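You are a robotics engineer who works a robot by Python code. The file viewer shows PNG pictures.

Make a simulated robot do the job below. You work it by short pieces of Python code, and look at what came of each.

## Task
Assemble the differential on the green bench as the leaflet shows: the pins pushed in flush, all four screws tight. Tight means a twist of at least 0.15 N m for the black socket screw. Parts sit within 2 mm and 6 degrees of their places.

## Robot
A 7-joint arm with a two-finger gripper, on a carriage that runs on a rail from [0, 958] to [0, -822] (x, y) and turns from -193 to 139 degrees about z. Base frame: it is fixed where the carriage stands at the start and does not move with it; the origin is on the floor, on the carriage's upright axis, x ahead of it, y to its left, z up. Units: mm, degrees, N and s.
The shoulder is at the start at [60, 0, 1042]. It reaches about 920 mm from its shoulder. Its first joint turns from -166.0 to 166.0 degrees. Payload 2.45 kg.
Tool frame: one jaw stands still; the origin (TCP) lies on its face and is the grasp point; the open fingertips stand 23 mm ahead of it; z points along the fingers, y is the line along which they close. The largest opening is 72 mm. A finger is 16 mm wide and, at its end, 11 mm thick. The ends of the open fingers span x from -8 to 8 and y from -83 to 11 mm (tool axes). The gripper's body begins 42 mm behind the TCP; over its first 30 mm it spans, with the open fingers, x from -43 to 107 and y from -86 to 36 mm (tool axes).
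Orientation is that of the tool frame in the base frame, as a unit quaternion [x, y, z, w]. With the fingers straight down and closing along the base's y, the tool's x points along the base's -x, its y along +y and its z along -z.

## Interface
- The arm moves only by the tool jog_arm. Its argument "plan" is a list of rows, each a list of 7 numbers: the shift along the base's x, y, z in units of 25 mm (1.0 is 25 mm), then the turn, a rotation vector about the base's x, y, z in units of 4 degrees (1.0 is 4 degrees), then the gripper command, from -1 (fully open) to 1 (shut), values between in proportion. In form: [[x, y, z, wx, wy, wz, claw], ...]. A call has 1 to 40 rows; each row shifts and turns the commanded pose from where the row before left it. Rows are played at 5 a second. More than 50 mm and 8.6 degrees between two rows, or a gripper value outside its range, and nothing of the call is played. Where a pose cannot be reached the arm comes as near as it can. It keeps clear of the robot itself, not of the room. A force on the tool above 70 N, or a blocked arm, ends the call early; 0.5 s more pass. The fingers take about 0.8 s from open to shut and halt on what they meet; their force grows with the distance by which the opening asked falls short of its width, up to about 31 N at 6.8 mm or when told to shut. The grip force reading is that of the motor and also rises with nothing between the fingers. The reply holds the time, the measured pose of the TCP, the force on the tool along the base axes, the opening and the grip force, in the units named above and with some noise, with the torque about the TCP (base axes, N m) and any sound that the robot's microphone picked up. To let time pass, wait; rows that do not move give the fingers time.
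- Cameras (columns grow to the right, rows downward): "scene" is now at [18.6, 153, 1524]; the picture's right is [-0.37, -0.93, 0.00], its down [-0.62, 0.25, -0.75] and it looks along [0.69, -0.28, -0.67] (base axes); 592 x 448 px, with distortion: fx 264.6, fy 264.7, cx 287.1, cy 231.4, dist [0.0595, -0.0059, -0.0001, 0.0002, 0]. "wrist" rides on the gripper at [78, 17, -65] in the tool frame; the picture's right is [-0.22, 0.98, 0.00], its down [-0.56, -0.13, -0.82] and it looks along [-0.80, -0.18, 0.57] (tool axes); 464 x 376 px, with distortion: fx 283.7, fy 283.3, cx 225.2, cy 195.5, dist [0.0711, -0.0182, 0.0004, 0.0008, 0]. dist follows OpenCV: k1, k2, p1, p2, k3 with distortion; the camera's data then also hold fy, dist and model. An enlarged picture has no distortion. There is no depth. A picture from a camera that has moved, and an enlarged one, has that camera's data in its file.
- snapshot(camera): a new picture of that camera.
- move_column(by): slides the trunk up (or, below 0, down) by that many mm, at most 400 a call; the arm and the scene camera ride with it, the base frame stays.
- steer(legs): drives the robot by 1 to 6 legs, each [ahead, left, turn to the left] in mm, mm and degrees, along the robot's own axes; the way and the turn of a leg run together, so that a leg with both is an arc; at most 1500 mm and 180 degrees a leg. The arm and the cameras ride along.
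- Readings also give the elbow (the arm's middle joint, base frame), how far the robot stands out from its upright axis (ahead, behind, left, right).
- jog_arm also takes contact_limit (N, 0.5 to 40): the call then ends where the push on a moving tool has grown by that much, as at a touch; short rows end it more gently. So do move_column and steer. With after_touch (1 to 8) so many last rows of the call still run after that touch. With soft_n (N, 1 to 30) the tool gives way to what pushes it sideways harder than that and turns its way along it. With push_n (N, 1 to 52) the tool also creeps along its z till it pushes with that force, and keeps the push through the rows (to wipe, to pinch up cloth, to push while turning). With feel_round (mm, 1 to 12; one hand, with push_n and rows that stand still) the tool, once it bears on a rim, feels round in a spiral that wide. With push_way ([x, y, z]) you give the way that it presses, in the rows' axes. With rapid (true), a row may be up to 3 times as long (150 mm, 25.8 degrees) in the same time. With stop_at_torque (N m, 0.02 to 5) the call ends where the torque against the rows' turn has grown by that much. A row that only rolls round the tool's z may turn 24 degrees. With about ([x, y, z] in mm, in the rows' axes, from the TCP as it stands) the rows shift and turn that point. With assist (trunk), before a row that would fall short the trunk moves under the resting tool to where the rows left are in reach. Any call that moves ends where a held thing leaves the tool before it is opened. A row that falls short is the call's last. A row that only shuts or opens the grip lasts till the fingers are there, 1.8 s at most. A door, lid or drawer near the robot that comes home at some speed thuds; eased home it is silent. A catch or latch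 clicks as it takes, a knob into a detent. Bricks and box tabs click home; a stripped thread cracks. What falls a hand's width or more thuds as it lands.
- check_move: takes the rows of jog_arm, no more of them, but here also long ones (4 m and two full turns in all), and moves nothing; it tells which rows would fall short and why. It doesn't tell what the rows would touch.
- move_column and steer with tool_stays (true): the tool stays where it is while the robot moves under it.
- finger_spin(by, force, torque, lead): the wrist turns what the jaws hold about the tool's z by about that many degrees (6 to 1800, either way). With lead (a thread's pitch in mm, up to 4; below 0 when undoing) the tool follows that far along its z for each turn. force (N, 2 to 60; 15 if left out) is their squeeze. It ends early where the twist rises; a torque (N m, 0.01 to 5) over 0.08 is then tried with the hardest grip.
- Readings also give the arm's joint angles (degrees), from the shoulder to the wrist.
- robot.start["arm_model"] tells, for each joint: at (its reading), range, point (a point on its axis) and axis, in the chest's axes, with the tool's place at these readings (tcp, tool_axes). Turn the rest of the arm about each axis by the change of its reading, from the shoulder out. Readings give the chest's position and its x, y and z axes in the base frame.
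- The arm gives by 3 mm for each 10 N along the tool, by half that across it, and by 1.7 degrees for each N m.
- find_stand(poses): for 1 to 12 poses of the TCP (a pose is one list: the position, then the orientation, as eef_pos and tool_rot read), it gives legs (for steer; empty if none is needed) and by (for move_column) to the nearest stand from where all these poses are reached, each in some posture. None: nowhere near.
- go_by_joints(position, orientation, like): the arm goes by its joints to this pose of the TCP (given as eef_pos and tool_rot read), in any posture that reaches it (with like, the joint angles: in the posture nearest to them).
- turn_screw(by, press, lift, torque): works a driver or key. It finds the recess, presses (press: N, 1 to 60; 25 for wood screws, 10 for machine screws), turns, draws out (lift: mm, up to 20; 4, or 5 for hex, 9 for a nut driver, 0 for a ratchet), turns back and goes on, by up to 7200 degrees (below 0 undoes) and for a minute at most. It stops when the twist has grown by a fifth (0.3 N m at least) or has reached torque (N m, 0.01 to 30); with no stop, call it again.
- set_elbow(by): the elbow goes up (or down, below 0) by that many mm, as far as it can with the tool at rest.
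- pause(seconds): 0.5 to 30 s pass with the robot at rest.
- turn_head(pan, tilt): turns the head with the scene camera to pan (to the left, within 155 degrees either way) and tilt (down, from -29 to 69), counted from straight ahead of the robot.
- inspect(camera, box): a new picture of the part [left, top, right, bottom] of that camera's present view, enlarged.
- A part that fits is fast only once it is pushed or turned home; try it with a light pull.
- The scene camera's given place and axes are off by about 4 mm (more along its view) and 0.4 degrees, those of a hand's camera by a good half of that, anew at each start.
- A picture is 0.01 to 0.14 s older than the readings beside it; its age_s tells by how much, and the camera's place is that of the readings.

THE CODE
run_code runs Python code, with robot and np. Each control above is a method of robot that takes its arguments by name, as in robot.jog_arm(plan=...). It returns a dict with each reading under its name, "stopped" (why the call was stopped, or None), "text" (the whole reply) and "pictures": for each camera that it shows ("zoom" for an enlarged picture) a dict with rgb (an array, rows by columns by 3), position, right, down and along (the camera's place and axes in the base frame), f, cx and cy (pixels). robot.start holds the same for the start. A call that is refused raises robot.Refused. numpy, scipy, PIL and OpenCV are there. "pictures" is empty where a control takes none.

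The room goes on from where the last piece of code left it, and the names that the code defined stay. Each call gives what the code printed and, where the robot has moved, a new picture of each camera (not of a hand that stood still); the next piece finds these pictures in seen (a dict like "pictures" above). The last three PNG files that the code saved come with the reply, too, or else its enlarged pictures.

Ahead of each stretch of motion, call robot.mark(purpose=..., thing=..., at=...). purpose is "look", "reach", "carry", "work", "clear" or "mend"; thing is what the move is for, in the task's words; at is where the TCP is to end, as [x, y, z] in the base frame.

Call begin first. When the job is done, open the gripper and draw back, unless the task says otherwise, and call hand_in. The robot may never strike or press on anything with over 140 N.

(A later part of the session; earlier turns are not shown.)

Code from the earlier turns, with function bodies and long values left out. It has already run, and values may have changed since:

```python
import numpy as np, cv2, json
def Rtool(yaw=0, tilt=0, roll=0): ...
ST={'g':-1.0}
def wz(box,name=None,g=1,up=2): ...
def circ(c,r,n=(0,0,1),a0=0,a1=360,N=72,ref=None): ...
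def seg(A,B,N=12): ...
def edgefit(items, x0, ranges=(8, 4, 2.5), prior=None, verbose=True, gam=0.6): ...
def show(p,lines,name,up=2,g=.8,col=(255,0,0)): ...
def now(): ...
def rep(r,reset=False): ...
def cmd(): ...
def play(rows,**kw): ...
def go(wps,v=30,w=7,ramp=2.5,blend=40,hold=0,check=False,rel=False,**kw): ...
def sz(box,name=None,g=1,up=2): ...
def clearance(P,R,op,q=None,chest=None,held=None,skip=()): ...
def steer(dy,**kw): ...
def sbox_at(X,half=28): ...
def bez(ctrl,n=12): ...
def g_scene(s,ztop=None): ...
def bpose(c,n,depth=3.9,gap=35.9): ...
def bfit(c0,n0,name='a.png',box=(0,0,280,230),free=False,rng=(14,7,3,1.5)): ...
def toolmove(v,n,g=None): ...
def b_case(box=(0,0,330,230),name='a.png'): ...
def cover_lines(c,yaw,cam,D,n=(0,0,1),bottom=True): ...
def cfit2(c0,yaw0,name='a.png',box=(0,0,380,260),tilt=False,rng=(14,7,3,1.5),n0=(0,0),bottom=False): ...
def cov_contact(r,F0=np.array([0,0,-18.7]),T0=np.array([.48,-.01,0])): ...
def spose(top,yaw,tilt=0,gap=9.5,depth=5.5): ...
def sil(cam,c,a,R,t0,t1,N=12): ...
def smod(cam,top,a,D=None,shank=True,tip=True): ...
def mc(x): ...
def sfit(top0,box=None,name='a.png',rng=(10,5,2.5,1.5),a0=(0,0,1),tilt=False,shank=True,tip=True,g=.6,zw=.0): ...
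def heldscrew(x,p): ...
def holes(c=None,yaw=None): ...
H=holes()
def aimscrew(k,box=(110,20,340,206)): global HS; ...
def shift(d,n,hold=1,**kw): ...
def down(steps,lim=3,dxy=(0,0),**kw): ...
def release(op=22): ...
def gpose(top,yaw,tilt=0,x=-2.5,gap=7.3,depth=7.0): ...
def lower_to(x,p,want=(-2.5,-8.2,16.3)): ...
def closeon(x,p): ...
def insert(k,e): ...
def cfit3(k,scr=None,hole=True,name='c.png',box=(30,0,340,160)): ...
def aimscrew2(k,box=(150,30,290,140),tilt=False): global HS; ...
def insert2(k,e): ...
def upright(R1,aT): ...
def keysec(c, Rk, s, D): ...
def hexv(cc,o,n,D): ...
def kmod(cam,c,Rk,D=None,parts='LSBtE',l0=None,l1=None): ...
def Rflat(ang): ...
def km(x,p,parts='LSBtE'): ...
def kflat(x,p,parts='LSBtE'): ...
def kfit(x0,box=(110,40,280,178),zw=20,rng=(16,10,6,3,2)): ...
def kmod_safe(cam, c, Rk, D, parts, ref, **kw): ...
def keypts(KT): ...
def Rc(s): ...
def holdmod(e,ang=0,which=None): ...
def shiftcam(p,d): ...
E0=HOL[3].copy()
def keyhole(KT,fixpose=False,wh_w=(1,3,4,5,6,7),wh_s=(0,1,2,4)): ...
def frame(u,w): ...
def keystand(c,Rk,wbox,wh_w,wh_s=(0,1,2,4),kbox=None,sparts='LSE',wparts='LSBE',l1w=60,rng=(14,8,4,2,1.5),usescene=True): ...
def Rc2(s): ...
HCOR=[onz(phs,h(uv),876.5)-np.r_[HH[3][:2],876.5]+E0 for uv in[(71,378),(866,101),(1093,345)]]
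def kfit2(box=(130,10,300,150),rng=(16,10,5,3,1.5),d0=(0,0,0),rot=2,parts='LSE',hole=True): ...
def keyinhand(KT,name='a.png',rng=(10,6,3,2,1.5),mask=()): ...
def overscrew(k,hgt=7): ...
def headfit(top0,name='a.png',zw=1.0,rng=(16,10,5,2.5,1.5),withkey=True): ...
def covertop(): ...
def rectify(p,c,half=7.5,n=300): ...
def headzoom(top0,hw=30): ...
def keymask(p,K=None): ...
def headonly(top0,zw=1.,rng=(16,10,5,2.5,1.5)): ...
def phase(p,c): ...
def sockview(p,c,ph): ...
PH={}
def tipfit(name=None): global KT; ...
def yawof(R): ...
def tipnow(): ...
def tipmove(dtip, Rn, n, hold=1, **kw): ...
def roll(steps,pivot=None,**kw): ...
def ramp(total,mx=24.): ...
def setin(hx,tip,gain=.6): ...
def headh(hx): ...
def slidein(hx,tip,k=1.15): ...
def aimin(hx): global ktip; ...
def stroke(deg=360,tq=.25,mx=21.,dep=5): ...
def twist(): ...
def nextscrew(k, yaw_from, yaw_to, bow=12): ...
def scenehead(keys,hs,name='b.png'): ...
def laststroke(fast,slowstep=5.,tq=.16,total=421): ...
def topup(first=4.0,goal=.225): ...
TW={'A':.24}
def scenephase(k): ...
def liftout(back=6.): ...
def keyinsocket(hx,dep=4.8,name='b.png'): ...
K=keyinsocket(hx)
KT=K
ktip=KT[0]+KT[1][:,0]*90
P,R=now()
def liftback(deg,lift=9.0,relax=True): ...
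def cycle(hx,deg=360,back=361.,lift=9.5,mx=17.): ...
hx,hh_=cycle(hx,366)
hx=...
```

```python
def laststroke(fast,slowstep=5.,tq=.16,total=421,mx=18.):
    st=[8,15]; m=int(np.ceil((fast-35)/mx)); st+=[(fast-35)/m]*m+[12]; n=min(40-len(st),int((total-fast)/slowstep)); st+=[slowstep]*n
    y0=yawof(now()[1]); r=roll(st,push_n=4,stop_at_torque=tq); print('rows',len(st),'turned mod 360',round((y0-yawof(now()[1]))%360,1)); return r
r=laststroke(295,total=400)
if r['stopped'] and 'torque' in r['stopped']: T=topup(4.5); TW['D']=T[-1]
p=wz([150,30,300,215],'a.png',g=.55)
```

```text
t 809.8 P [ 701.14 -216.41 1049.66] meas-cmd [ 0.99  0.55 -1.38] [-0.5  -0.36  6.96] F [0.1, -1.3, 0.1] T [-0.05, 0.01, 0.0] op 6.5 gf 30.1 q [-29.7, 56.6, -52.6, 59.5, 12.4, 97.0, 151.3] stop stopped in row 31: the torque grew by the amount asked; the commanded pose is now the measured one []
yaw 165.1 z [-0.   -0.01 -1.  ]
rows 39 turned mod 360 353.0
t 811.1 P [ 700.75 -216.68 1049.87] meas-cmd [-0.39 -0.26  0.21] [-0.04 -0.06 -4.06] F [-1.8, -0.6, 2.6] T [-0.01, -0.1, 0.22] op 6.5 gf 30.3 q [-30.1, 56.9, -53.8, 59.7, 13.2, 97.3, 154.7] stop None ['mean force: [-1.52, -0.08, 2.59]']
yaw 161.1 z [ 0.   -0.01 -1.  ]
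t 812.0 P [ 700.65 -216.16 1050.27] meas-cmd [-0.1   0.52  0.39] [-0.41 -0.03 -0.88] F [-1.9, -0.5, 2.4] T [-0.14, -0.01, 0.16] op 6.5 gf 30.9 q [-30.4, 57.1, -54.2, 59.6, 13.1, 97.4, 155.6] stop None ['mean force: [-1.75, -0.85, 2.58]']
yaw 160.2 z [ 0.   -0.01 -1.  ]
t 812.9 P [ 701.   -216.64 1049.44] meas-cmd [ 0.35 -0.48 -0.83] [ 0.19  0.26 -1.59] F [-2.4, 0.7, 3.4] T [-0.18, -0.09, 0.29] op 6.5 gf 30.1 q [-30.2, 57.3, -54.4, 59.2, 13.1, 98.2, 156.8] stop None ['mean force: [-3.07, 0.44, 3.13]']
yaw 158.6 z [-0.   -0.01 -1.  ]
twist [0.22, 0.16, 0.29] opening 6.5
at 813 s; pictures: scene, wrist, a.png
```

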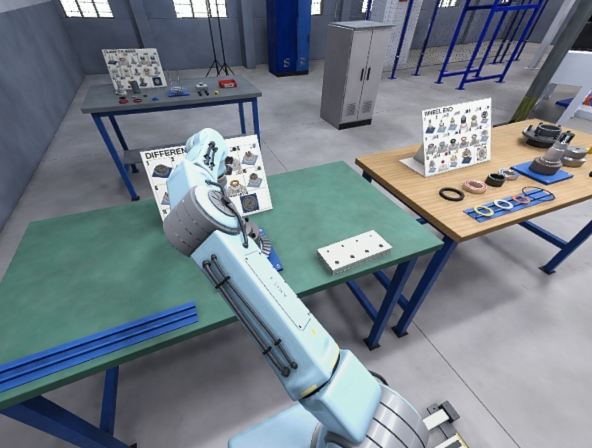

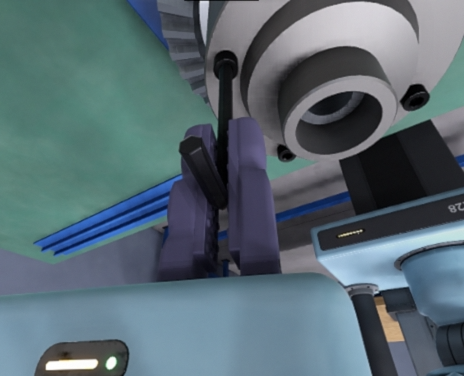

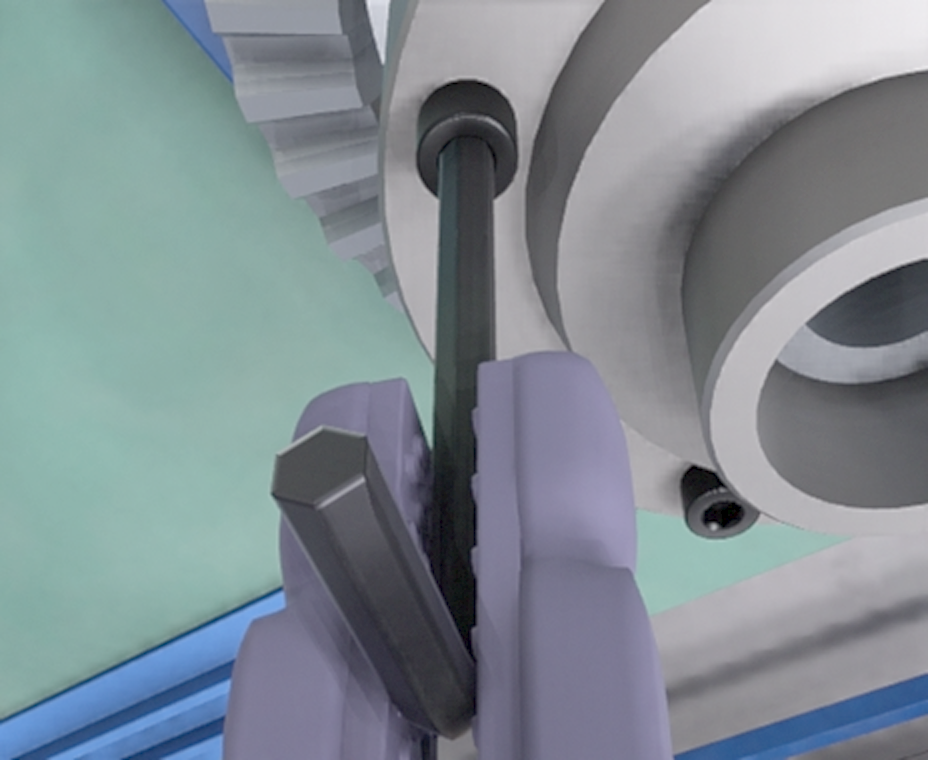

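```python
liftout(6.5)
K=keyinhand(KT,name='b.png'); KT=(np.array([KT[0][0],KT[0][1],-11.2]),K[1]); ktip=tipfit(); print(twist())
y=yawof(now()[1]); nextscrew('C',y-360 if y>0 else y,PH['C']+120-twist(),hgt=5.5)
hx,tip=headfit(H['C']+[0,0,13.5],zw=.5)
```

```text
t 814.4 P [ 701.97 -216.23 1059.62] meas-cmd [ 0.98  0.41 10.18] [ 0.33 -0.04  5.69] F [0.4, -0.4, -1.2] T [0.01, 0.01, -0.01] op 5.9 gf 30.4 q [-29.3, 56.4, -52.8, 57.8, 11.2, 99.3, 151.8] stop None []
fit [-0.44  0.1   0.44  0.29 -0.18 -1.81] n 124 med 0.25
corner [ -2.95  -3.28 -10.43] tip [-3.64 -3.28 79.57] u [-0.01 -0.    1.  ] w [ 1.   -0.04  0.01]
tip in tool [-3.45 -3.18 78.79]
1.982539592088221
min clear 8.14132781898755
t 819.6 P [ 698.6  -295.37 1064.84] meas-cmd [ -3.37 -79.14   5.23] [  0.06  -0.14 -16.7 ] F [-0.3, 0.3, -0.5] T [-0.02, -0.01, 0.01] op 5.9 gf 30.3 q [11.1, 48.0, 26.7, 61.2, -46.7, 89.3, -160.8] stop None []
yaw 147.6 z [-0. -0. -1.]
fit [ 698.61 -291.44  981.68] n 54 med 0.25
head [ 698.61 -291.44  981.68] tip [ 697.29 -291.11  986.04] err [ 1.32 -0.33 -4.35]
at 820 s; pictures: scene, wrist, b.png, a.png
```

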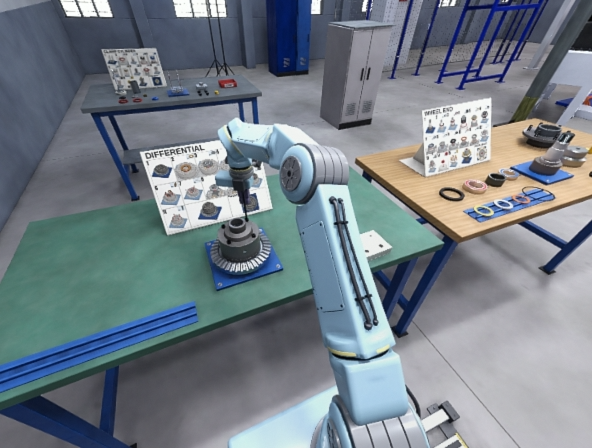

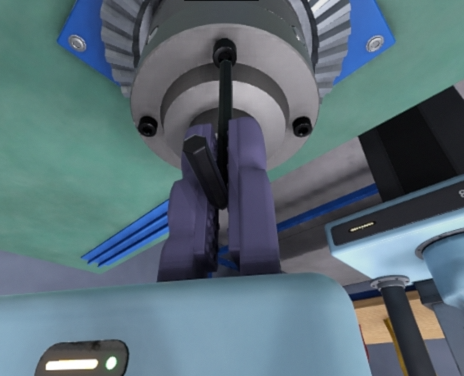

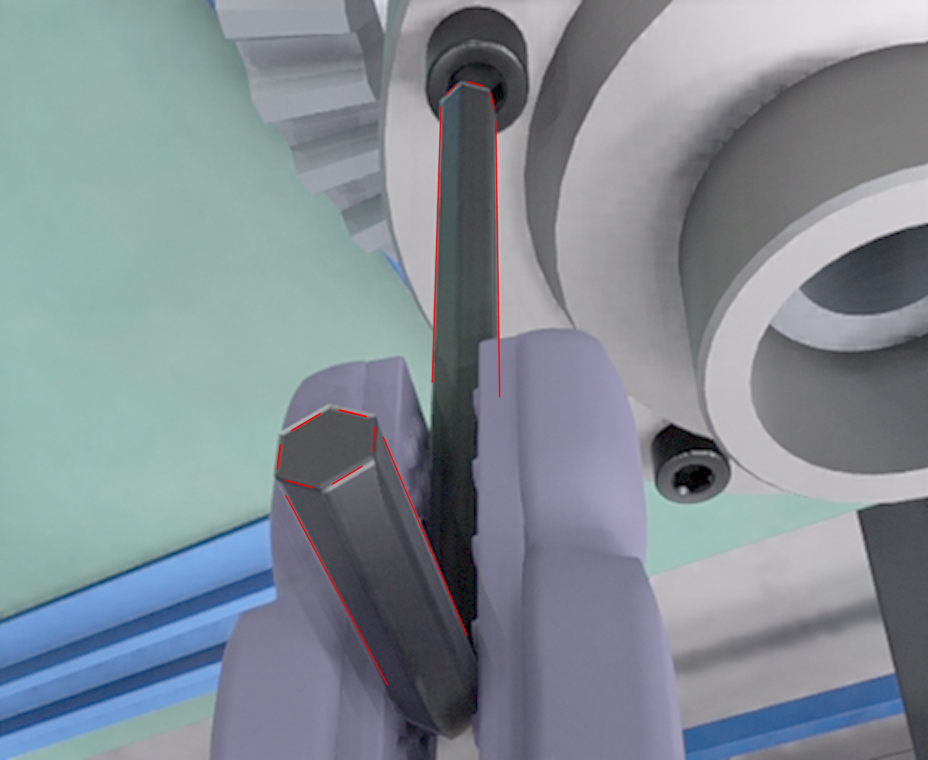

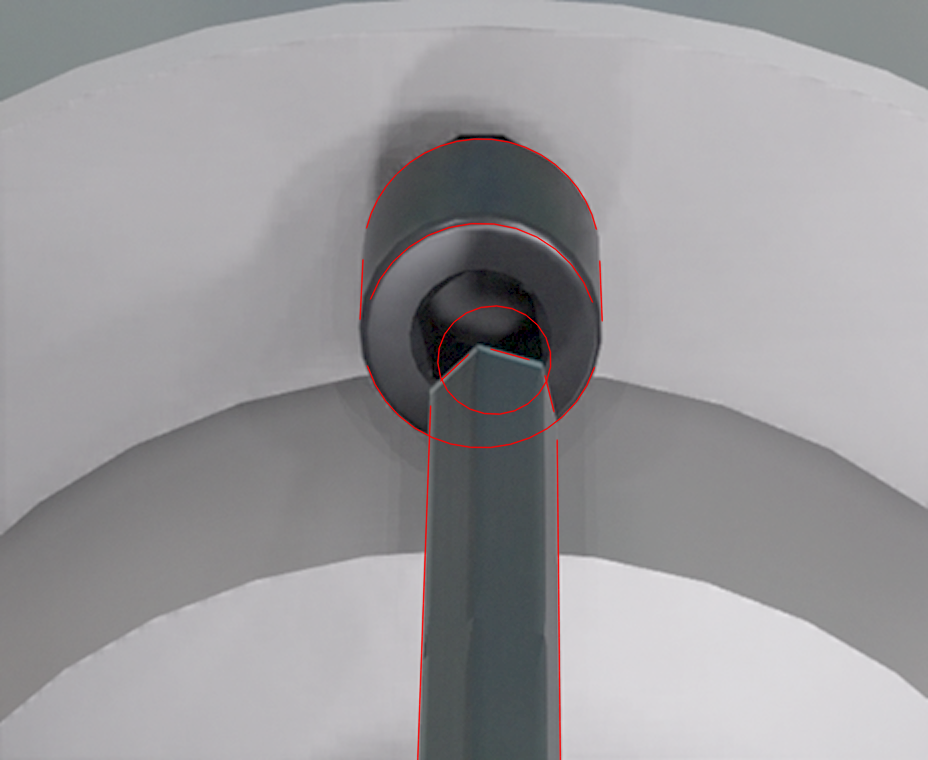

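```python
hx,tip,dep=aimin(hx)
if dep>1.5:
    P,R=now(); robot.mark(purpose='work',thing='screw',at=[float(a) for a in P-[0,0,5]])
    r=stroke(363,dep=dep,mx=17.5); hx,tip,hh_=headh(hx-[0,0,1.25])
```

```text
tip in tool [-3.4 -3.2 78.8]
fit [ 698.6  -291.43  981.67] n 52 med 0.25
head [ 698.6  -291.43  981.67] tip [ 697.34 -291.12  986.04] err [ 1.26 -0.31 -4.37]
t 822.1 P [ 699.77 -294.91 1054.74] meas-cmd [0.48 0.64 1.36] [ 0.06 -0.09 -0.16] F [-0.1, 0.8, 0.2] T [-0.01, 0.0, 0.04] op 5.9 gf 30.8 q [11.1, 48.6, 26.7, 62.0, -46.3, 87.7, -159.8] stop stopped in row 9: the force on the tool changed by as much as was asked; the commanded pose now lies on the row's line, as far along as the tool got []
went 10.1
fit [ 698.92 -290.78  981.36] n 50 med 0.26
head [ 698.92 -290.78  981.36] tip [ 698.65 -290.57  975.93] err [ 0.27 -0.21  5.43]
t 827.7 P [ 698.52 -295.9  1053.24] meas-cmd [-1.25 -1.   -1.5 ] [ 0.36 -0.55 -2.87] F [1.9, -0.3, 3.7] T [0.04, -0.1, 0.03] op 5.9 gf 30.2 q [-25.5, 56.9, -58.3, 63.0, 16.7, 97.7, 161.2] stop None []
yaw 144.6 z [ 0.01  0.   -1.  ]
fit [ 658.01 -250.24  937.67] n 33 med 0.01
fit [ 698.66 -291.42  979.92] n 51 med 0.25
head [ 698.66 -291.42  979.92] tip [ 698.38 -291.05  974.46] err [ 0.27 -0.37  5.46]
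head h 42.25 tip h 36.79
at 828 s; pictures: scene, wrist, c.png, a.png
```

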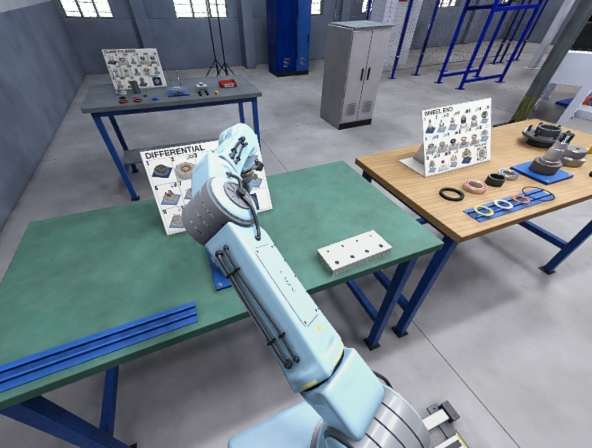

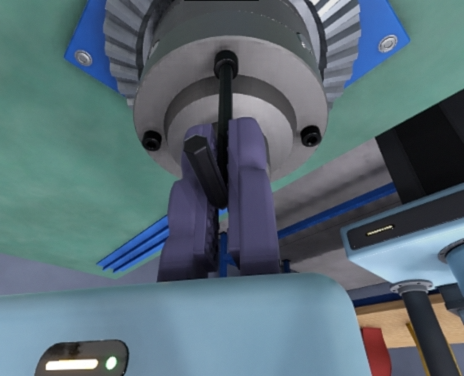

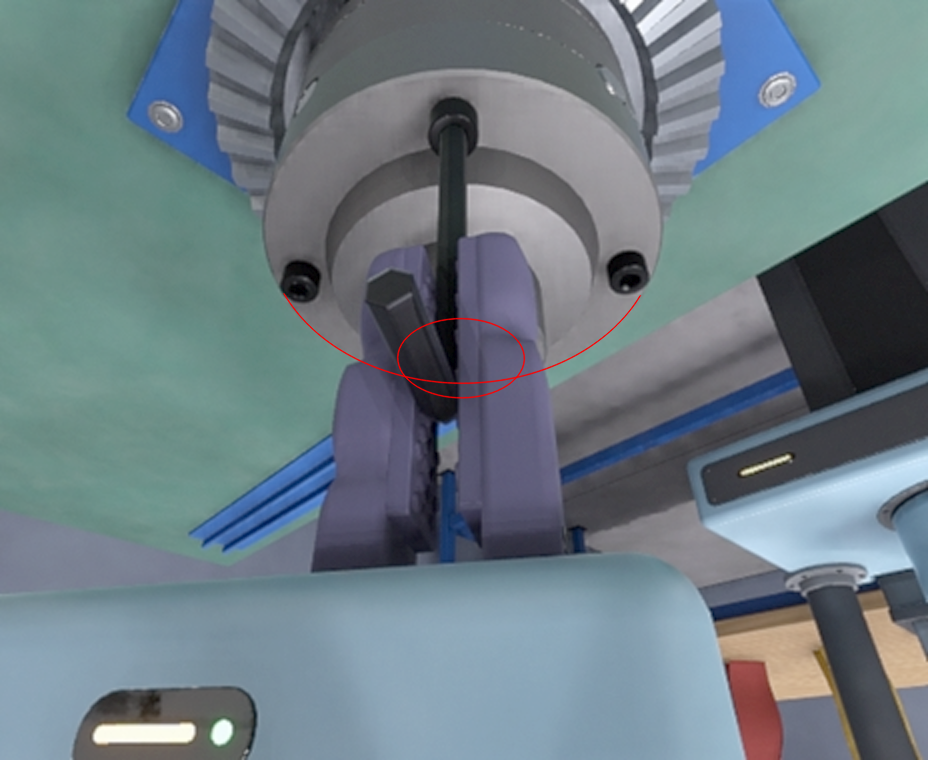

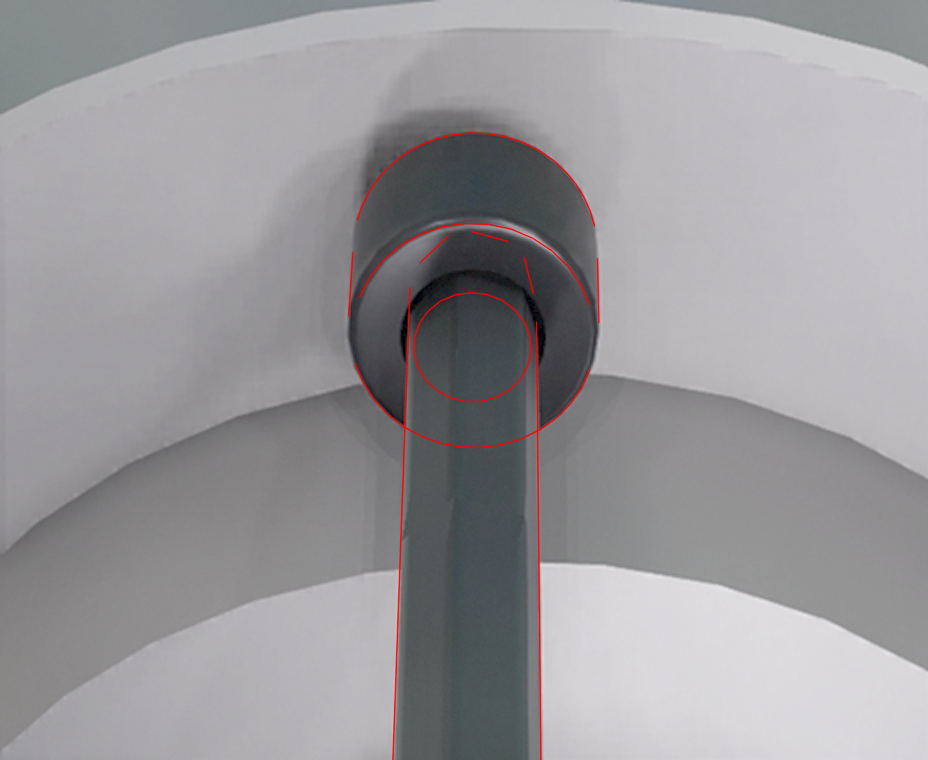

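```python
hx,hh_=cycle(hx,361,mx=17.5)
if hh_: hx,hh_=cycle(hx,361,mx=17.5)
if hh_:
    liftback(361,9.5); hx,tip,dep=aimin(hx); print(dep)
    o=scenehead('ABCD',[36,36,37.3,36])
```

```text
t 832.2 P [ 699.88 -295.88 1060.82] meas-cmd [1.36 0.03 7.58] [-0.35  0.59  1.23] F [-0.9, 0.0, -0.4] T [0.01, 0.0, -0.04] op 5.9 gf 30.3 q [11.0, 48.4, 26.4, 61.3, -46.4, 88.7, -158.9] stop None []
yaw 145.8 z [-0. -0. -1.]
tip in tool [-3.27 -3.04 78.8 ]
fit [ 698.77 -291.    980.85] n 53 med 0.24
head [ 698.77 -291.    980.85] tip [ 698.84 -291.72  982.02] err [-0.07  0.72 -1.17]
t 834.5 P [ 699.55 -295.29 1053.8 ] meas-cmd [-0.3   0.19  2.08] [ 0.16 -0.09 -0.21] F [0.5, 1.0, -0.3] T [0.09, -0.03, 0.02] op 5.9 gf 30.5 q [11.2, 48.5, 26.5, 62.2, -45.9, 87.3, -157.9] stop stopped in row 8: the force on the tool changed by as much as was asked; the commanded pose now lies on the row's line, as far along as the tool got []
went 7.0
fit [ 699.01 -291.06  980.41] n 49 med 0.26
head [ 699.01 -291.06  980.41] tip [ 698.65 -290.91  975.01] err [ 0.36 -0.15  5.4 ]
t 840.3 P [ 698.88 -295.76 1053.58] meas-cmd [-0.67 -0.48 -0.22] [ 0.25 -0.18 -0.85] F [1.7, 1.7, 5.0] T [0.12, -0.15, 0.01] op 5.9 gf 29.9 q [-25.3, 57.0, -58.1, 62.7, 16.5, 98.0, 161.0] stop None []
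yaw 144.7 z [ 0.    0.01 -1.  ]
fit [ 658.15 -250.3   939.49] n 33 med 0.15
fit [ 698.63 -291.08  980.12] n 48 med 0.26
head [ 698.63 -291.08  980.12] tip [ 698.3  -291.04  974.8 ] err [ 0.33 -0.05  5.32]
head h 40.64 tip h 35.32
t 845.0 P [ 699.37 -295.77 1060.91] meas-cmd [ 0.49 -0.01  7.33] [-0.43  0.11  1.04] F [0.3, 0.6, -0.4] T [0.0, 0.03, -0.03] op 5.9 gf 30.0 q [11.0, 48.2, 26.5, 61.6, -46.3, 88.4, -158.7] stop None []
yaw 145.8 z [ 0. -0. -1.]
tip in tool [-3.24 -3.01 78.8 ]
fit [ 698.91 -291.36  979.29] n 53 med 0.27
head [ 698.91 -291.36  979.29] tip [ 698.56 -291.69  982.1 ] err [ 0.34  0.33 -2.82]
t 846.8 P [ 700.33 -295.29 1057.12] meas-cmd [0.77 0.3  6.13] [-0.04  0.06 -0.19] F [-0.5, 0.4, 0.1] T [0.01, -0.02, 0.0] op 5.9 gf 30.3 q [11.0, 48.5, 26.4, 61.6, -46.2, 88.0, -158.3] stop stopped in row 6: the force on the tool changed by as much as was asked; the commanded pose now lies on the row's line, as far along as the tool got []
went 3.8
fit [ 698.89 -291.43  979.04] n 55 med 0.23
head [ 698.89 -291.43  979.04] tip [ 699.45 -291.26  978.31] err [-0.56 -0.17  0.73]
t 848.6 P [ 699.   -295.3  1052.59] meas-cmd [-0.68  0.19 -4.53] [ 0.21 -0.09  0.01] F [-0.1, 0.8, 0.2] T [0.05, -0.04, 0.04] op 5.9 gf 30.5 q [11.2, 48.5, 26.5, 62.5, -45.8, 86.8, -157.6] stop None ['mean force: [0.6, 0.55, 0.04]']
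went 4.5
fit [ 698.5  -291.13  979.12] n 49 med 0.27
head [ 698.5  -291.13  979.12] tip [ 698.24 -290.97  973.79] err [ 0.26 -0.15  5.33]
t 854.2 P [ 698.71 -294.39 1051.54] meas-cmd [-0.29  0.91 -1.05] [ 0.17 -0.15 -1.14] F [0.1, 1.9, 5.4] T [0.05, 0.01, -0.02] op 5.9 gf 30.0 q [-25.4, 57.2, -58.2, 62.8, 16.6, 97.8, 161.2] stop None []
yaw 144.4 z [ 0.01  0.   -1.  ]
fit [ 658.37 -249.38  938.85] n 33 med 0.08
fit [ 698.64 -290.06  978.27] n 50 med 0.23
head [ 698.64 -290.06  978.27] tip [ 698.25 -289.82  972.76] err [ 0.39 -0.24  5.51]
head h 39.43 tip h 33.91
t 859.2 P [ 699.46 -294.56 1060.26] meas-cmd [ 0.74 -0.18  8.72] [-0.31  0.32  1.39] F [0.0, -0.2, -0.2] T [-0.02, 0.0, 0.03] op 5.9 gf 30.3 q [11.0, 48.3, 26.5, 61.6, -46.3, 88.4, -158.6] stop None []
yaw 145.8 z [-0. -0. -1.]
tip in tool [-3.14 -2.98 78.8 ]
fit [ 699.07 -290.37  978.57] n 53 med 0.25
head [ 699.07 -290.37  978.57] tip [ 698.52 -290.52  981.46] err [ 0.55  0.15 -2.89]
t 861.8 P [ 699.09 -295.27 1052.02] meas-cmd [-0.67 -0.79  1.75] [ 0.    0.01 -0.1 ] F [0.7, -0.9, -0.6] T [0.01, -0.06, -0.01] op 5.9 gf 31.0 q [11.1, 48.7, 26.5, 62.5, -46.0, 86.9, -157.7] stop stopped in row 9: the force on the tool changed by as much as was asked; the commanded pose now lies on the row's line, as far along as the tool got []
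went 8.2
fit [ 698.39 -291.43  978.63] n 50 med 0.25
head [ 698.39 -291.43  978.63] tip [ 698.14 -291.23  973.22] err [ 0.24 -0.2   5.42]
5.418383603792904
[ 660.31 -253.18  939.7 ] {'A': 35.81, 'B': 35.88, 'C': 37.4, 'D': 36.46}
at 862 s; pictures: scene, wrist, c.png, a.png, b.png
```

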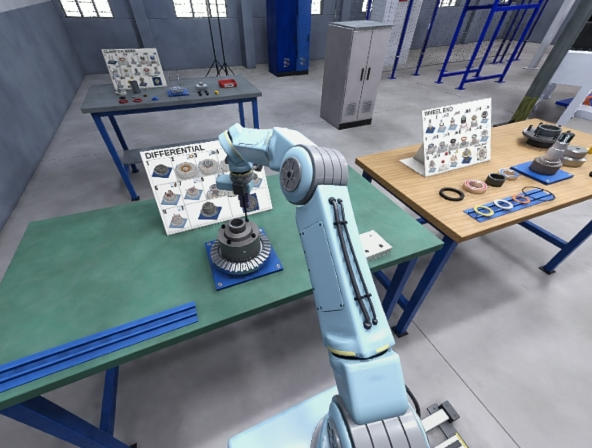

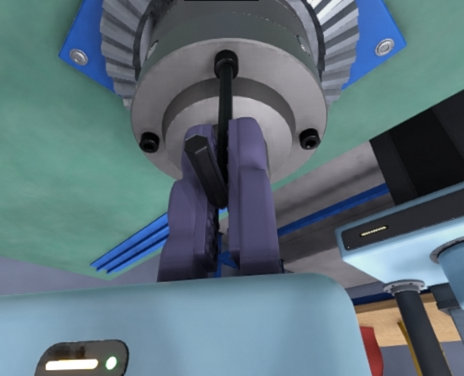

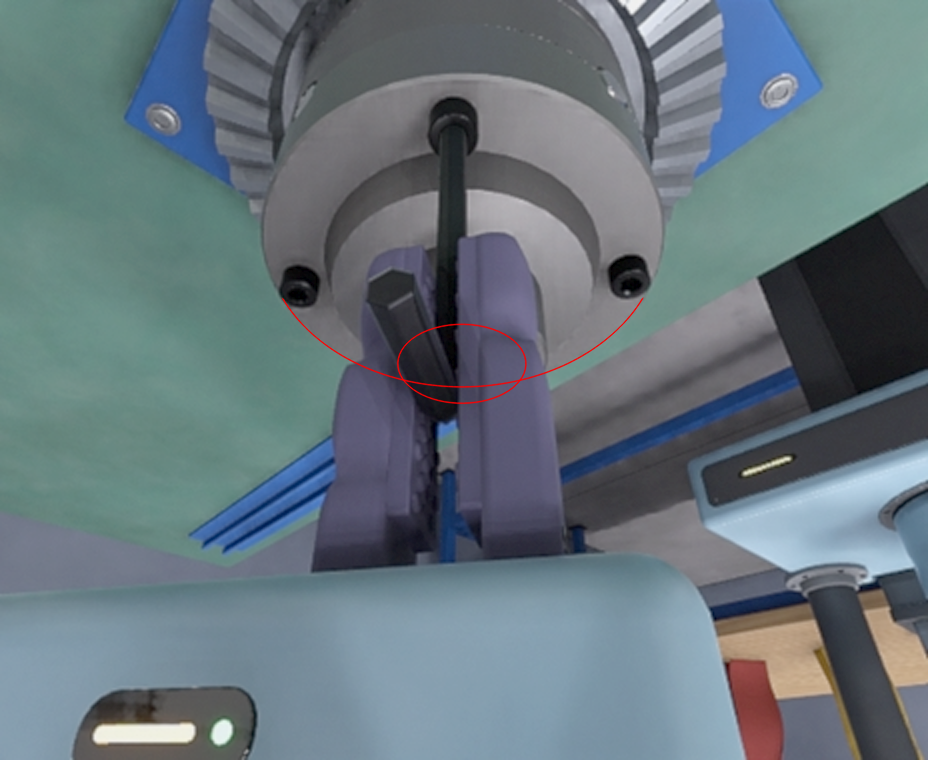

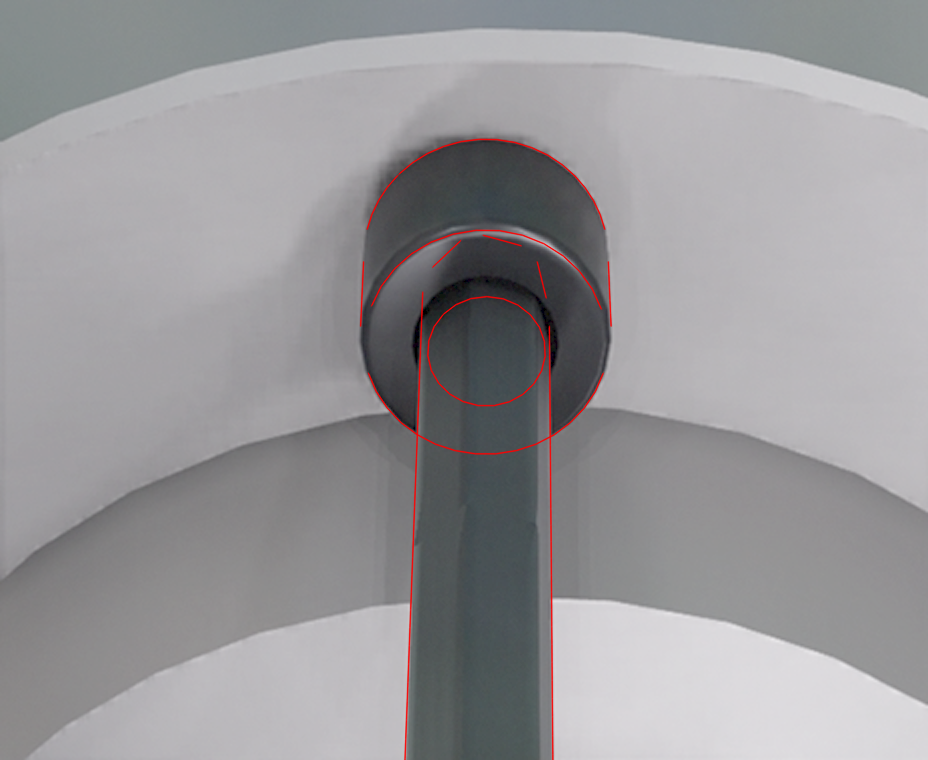

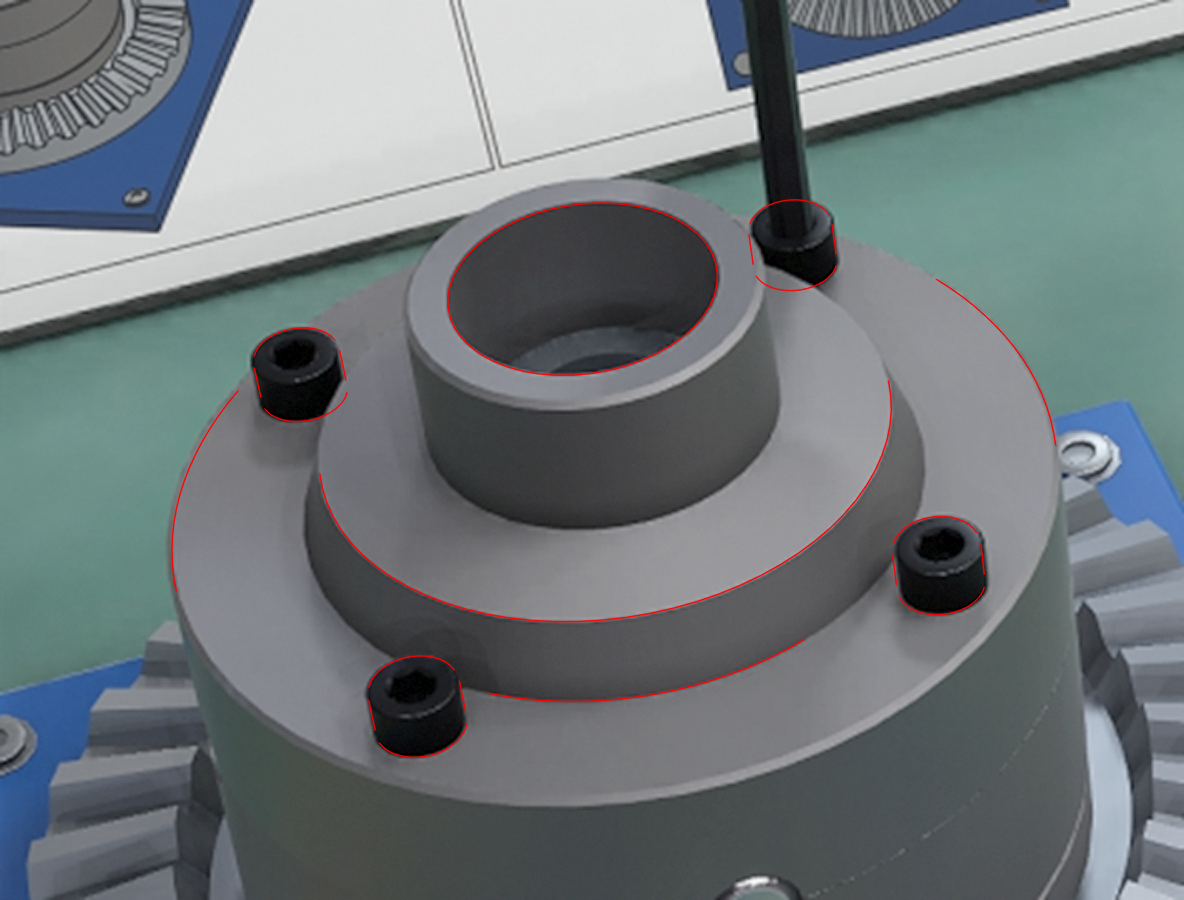

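```python
r=laststroke(320,total=390)
if r['stopped'] and 'torque' in r['stopped']: T=topup(5.5); TW['C']=T[-1]
p=wz([150,30,300,215],'a.png',g=.55); print(TW)
```

```text
t 868.9 P [ 697.88 -295.04 1050.64] meas-cmd [-1.2   0.23 -1.38] [ 0.02 -0.21 -7.66] F [-0.4, -0.5, 0.9] T [0.01, -0.01, 0.02] op 6.3 gf 30.1 q [-26.2, 57.8, -60.1, 63.2, 17.7, 98.4, 166.7] stop stopped in row 30: the torque grew by the amount asked; the commanded pose is now the measured one []
yaw 138.1 z [ 0. -0. -1.]
rows 33 turned mod 360 7.7
t 870.1 P [ 697.77 -295.1  1050.95] meas-cmd [-0.12 -0.06  0.31] [-0.19  0.11 -4.83] F [-4.4, 0.0, -0.4] T [-0.05, 0.04, 0.24] op 6.3 gf 30.0 q [-28.2, 61.7, -68.9, 63.0, 22.5, 103.9, 166.1] stop None ['mean force: [-4.34, 0.86, -0.34]']
yaw 133.2 z [ 0.   -0.01 -1.  ]
twist [0.24] opening 6.3
{'A': 0.24, 'B': 0.25, 'D': 0.29, 'C': 0.24}
at 870 s; pictures: scene, wrist, a.png
```

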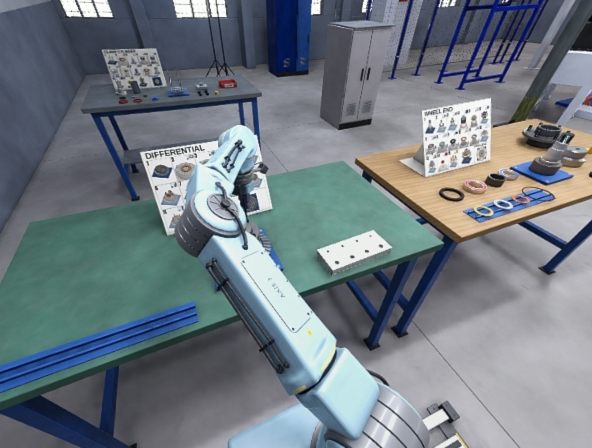

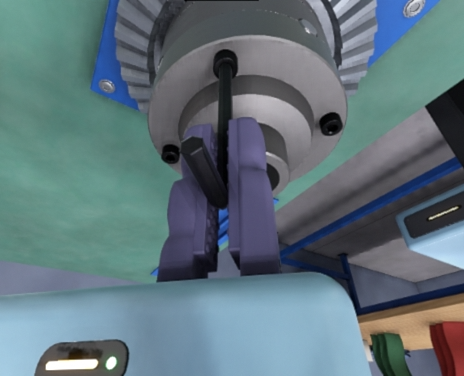

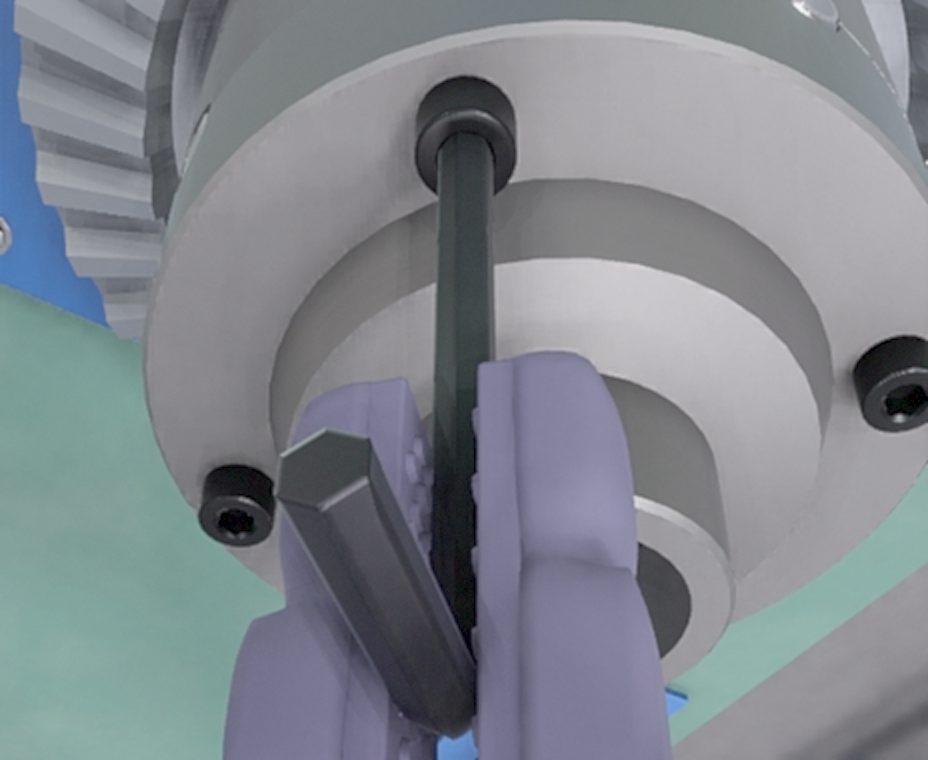

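```python
r=roll([.7,.7,0,0]); TW['C']=r['torque'][2]; print(TW)
```

```text
t 871.0 P [ 697.62 -293.67 1049.81] meas-cmd [-0.15  1.44 -1.14] [-0.07 -0.28 -1.25] F [-0.3, -0.1, -0.1] T [-0.23, -0.02, 0.24] op 6.3 gf 30.7 q [-29.2, 63.3, -72.7, 63.5, 24.7, 105.9, 165.1] stop None ['mean force: [-1.75, -0.84, -0.14]']
yaw 132.0 z [ 0.01 -0.01 -1.  ]
{'A': 0.24, 'B': 0.25, 'D': 0.29, 'C': 0.24}
at 871 s; pictures: scene, wrist
```

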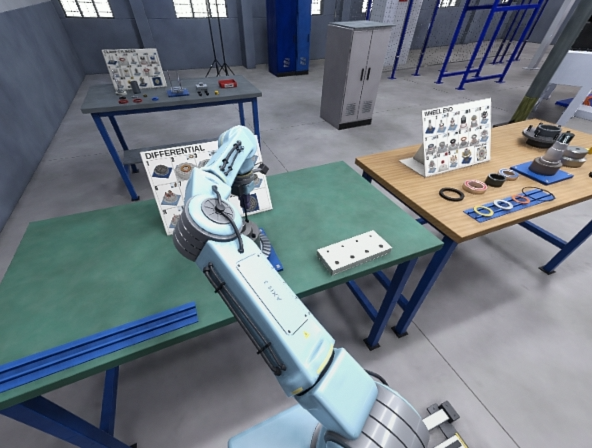

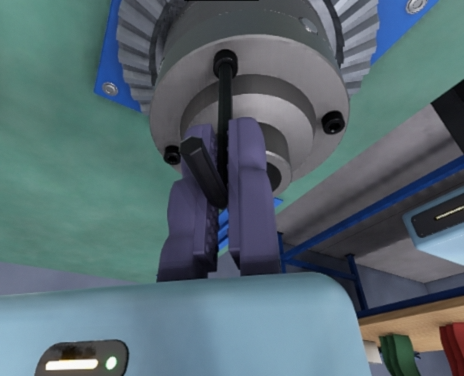

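```python
liftout(6.5)
K=keyinhand(KT,name='b.png'); KT=(np.array([KT[0][0],KT[0][1],-11.4]),K[1]); ktip=tipfit(); print(twist())
RS=Rtool(-30-twist()); Pst=E0+[0,0,-21]-RS@ktip
robot.mark(purpose='carry',thing='hex key',at=[float(a) for a in Pst])
P,R=cmd(); y0=yawof(R)-360; Pe=np.array([650,-345,1085.])
B=bez([P,P+[0,-3,24],Pe+[20,15,2],Pe],8)
wps=[(b,Rtool(y0+(-150-y0)*(i+1)/8),1.0) for i,b in enumerate(B)]
print([clearance(w[0],w[1],6,None,None,keypts(KT))['held'] for w in wps])
go(wps,v=20,w=8.4,blend=6,ramp=2)
steer(-325)
p=wz([0,0,464,376],'a.png',g=.8,up=1)
```

```text
t 872.4 P [ 698.6  -294.89 1059.8 ] meas-cmd [ 0.99 -1.22 10.  ] [0.55 0.1  5.92] F [-0.5, 0.5, -0.7] T [-0.02, 0.04, 0.02] op 6.2 gf 30.2 q [-28.2, 61.7, -70.6, 62.3, 22.8, 106.3, 159.9] stop None []
fit [-0.94  0.02  1.34  0.16  0.64 -0.02] n 121 med 0.28
corner [-3.45 -3.35 -9.86] tip [-3.07 -3.21 80.13] u [0. 0. 1.] w [ 1.   -0.04 -0.  ]
tip in tool [-2.43 -3.05 78.6 ]
2.0031587108906974
[('hC', 8.3), ('hC', 14.9), ('hC', 22.6), ('cover', 30.5), ('cover', 36.1), ('cover', 40.7), ('cover', 43.8), ('cover', 47.3)]
t 875.1 P [ 649.68 -345.44 1083.69] meas-cmd [-0.4  -0.55 -1.64] [-0.13 -0.33  0.02] F [0.5, 0.2, -0.4] T [0.05, -0.04, -0.01] op 6.2 gf 30.4 q [-23.6, 45.8, -51.7, 75.2, 9.3, 89.4, 95.7] stop None []
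t 877.5 P [ 650.38 -669.87 1084.03] meas-cmd [ 0.44  0.22 -0.73] [-0.08 -0.3   0.24] F [-0.5, -0.1, -0.5] T [0.01, 0.0, 0.01] op 6.2 gf 30.5 q [-23.6, 45.9, -51.7, 75.1, 9.3, 89.4, 95.7] stop None []
[-1.7, -635.7, 0.2] [-0.4, -637.1, 1051.2]
at 878 s; pictures: scene, wrist, b.png, a.png
```

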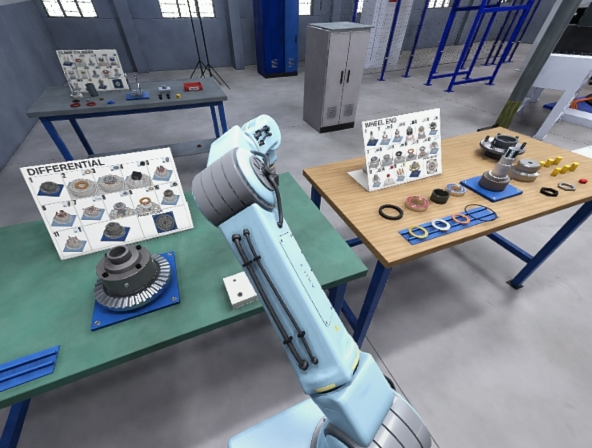

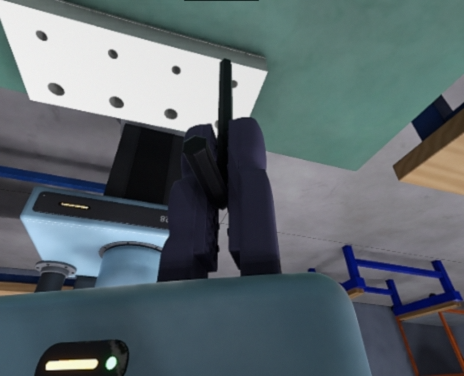

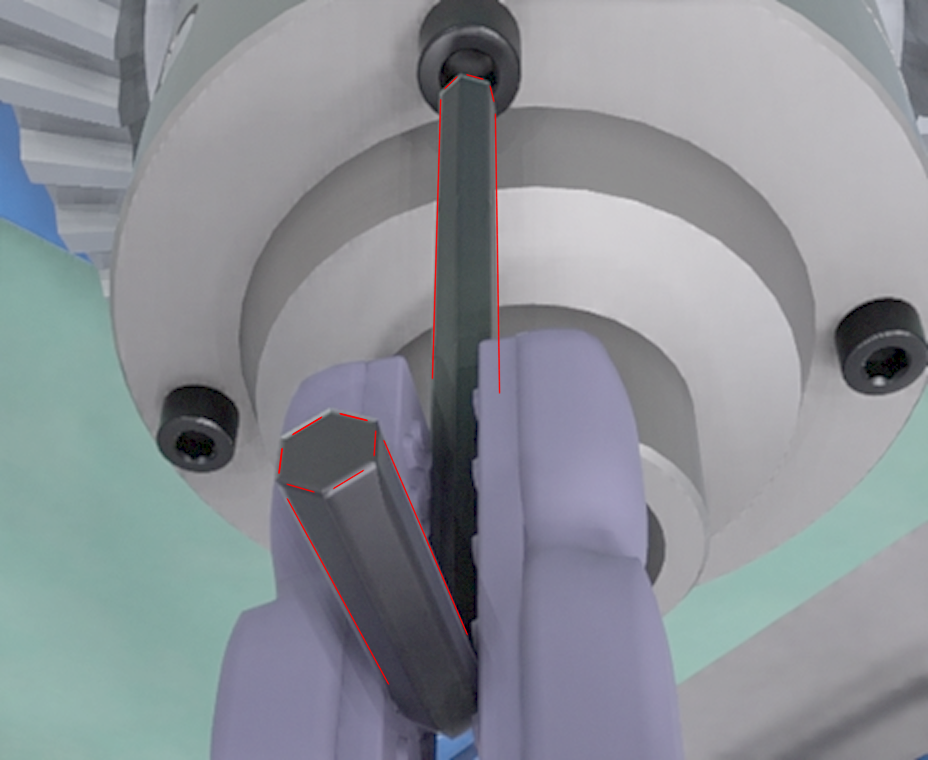

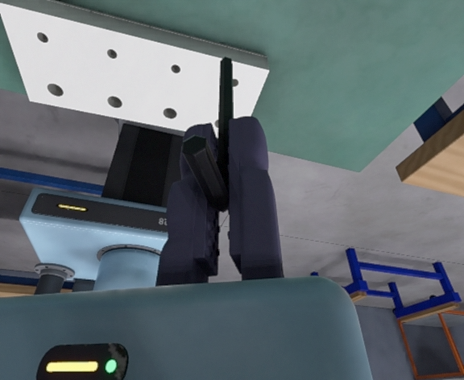

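```python
pw=wz([20,10,280,150]); pw['mask']=keymask(pw)
xw=edgefit([(pw,lambda x:holdmod(x[:3],x[3]))],np.r_[E0,0],(10,6,3,1.5),prior=lambda x:x[3]*1); print(E0)
s=sz(sbox_at(np.array([660,-252,945]),48),'c.png',g=.75)
P,R=cmd(); Ph=E0+[0,0,6]-RS@ktip; y0=yawof(R)
B=bez([P,P+[-50,-20,-5],Ph+[0,0,55],Ph],15)
wps=[(b,Rtool(y0+(yawof(RS)-y0)*min(1,(i+1)/14)),1.0) for i,b in enumerate(B)]
go(wps,v=24,w=8.4,blend=8,ramp=2.5,hold=1)
def holefit(e0):
    p=wz([140,10,310,148]); p['mask']=keymask(p); a,b,c=HCOR
    def m(x): d=x-E0; return [seg(b+(a-b)*.05,b+(a-b)*.2,14)+d,seg(b+(c-b)*.12,b+(c-b)*.45,14)+d,circ(x,4.37,N=40)]
    x=edgefit([(p,m)],e0,(16,10,5,3,1.5),prior=lambda x:(x[2]-e0[2])*1.); P,R=now(); tip=P+R@ktip
    show(p,m(x)+[circ(np.r_[tip[:2],x[2]],3.4,N=24)],'a.png',g=.7); print('hole',x,'tip',tip,'err',x-tip); return x,tip
ktip=tipfit(); eh,tip=holefit(E0.copy())
```

```text
fit [ 557.65 -705.62  876.04    0.46] n 154 med 0.01
[ 558.26 -704.34  876.5 ]
t 881.3 P [ 557.89 -700.25  961.3 ] meas-cmd [0.1  0.28 0.25] [-0.   -0.12  0.01] F [-0.3, -0.4, 0.8] T [0.0, -0.01, 0.0] op 6.2 gf 30.7 q [-4.4, 35.4, -16.5, 104.9, 1.8, 48.3, -0.4] stop None []
tip in tool [-2.72 -3.15 78.6 ]
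fit [ 557.7  -705.55  878.44] n 49 med 0.25
hole [ 557.7  -705.55  878.44] tip [ 558.68 -704.37  882.7 ] err [-0.98 -1.18 -4.26]
at 881 s; pictures: scene, wrist, c.png, a.png
```

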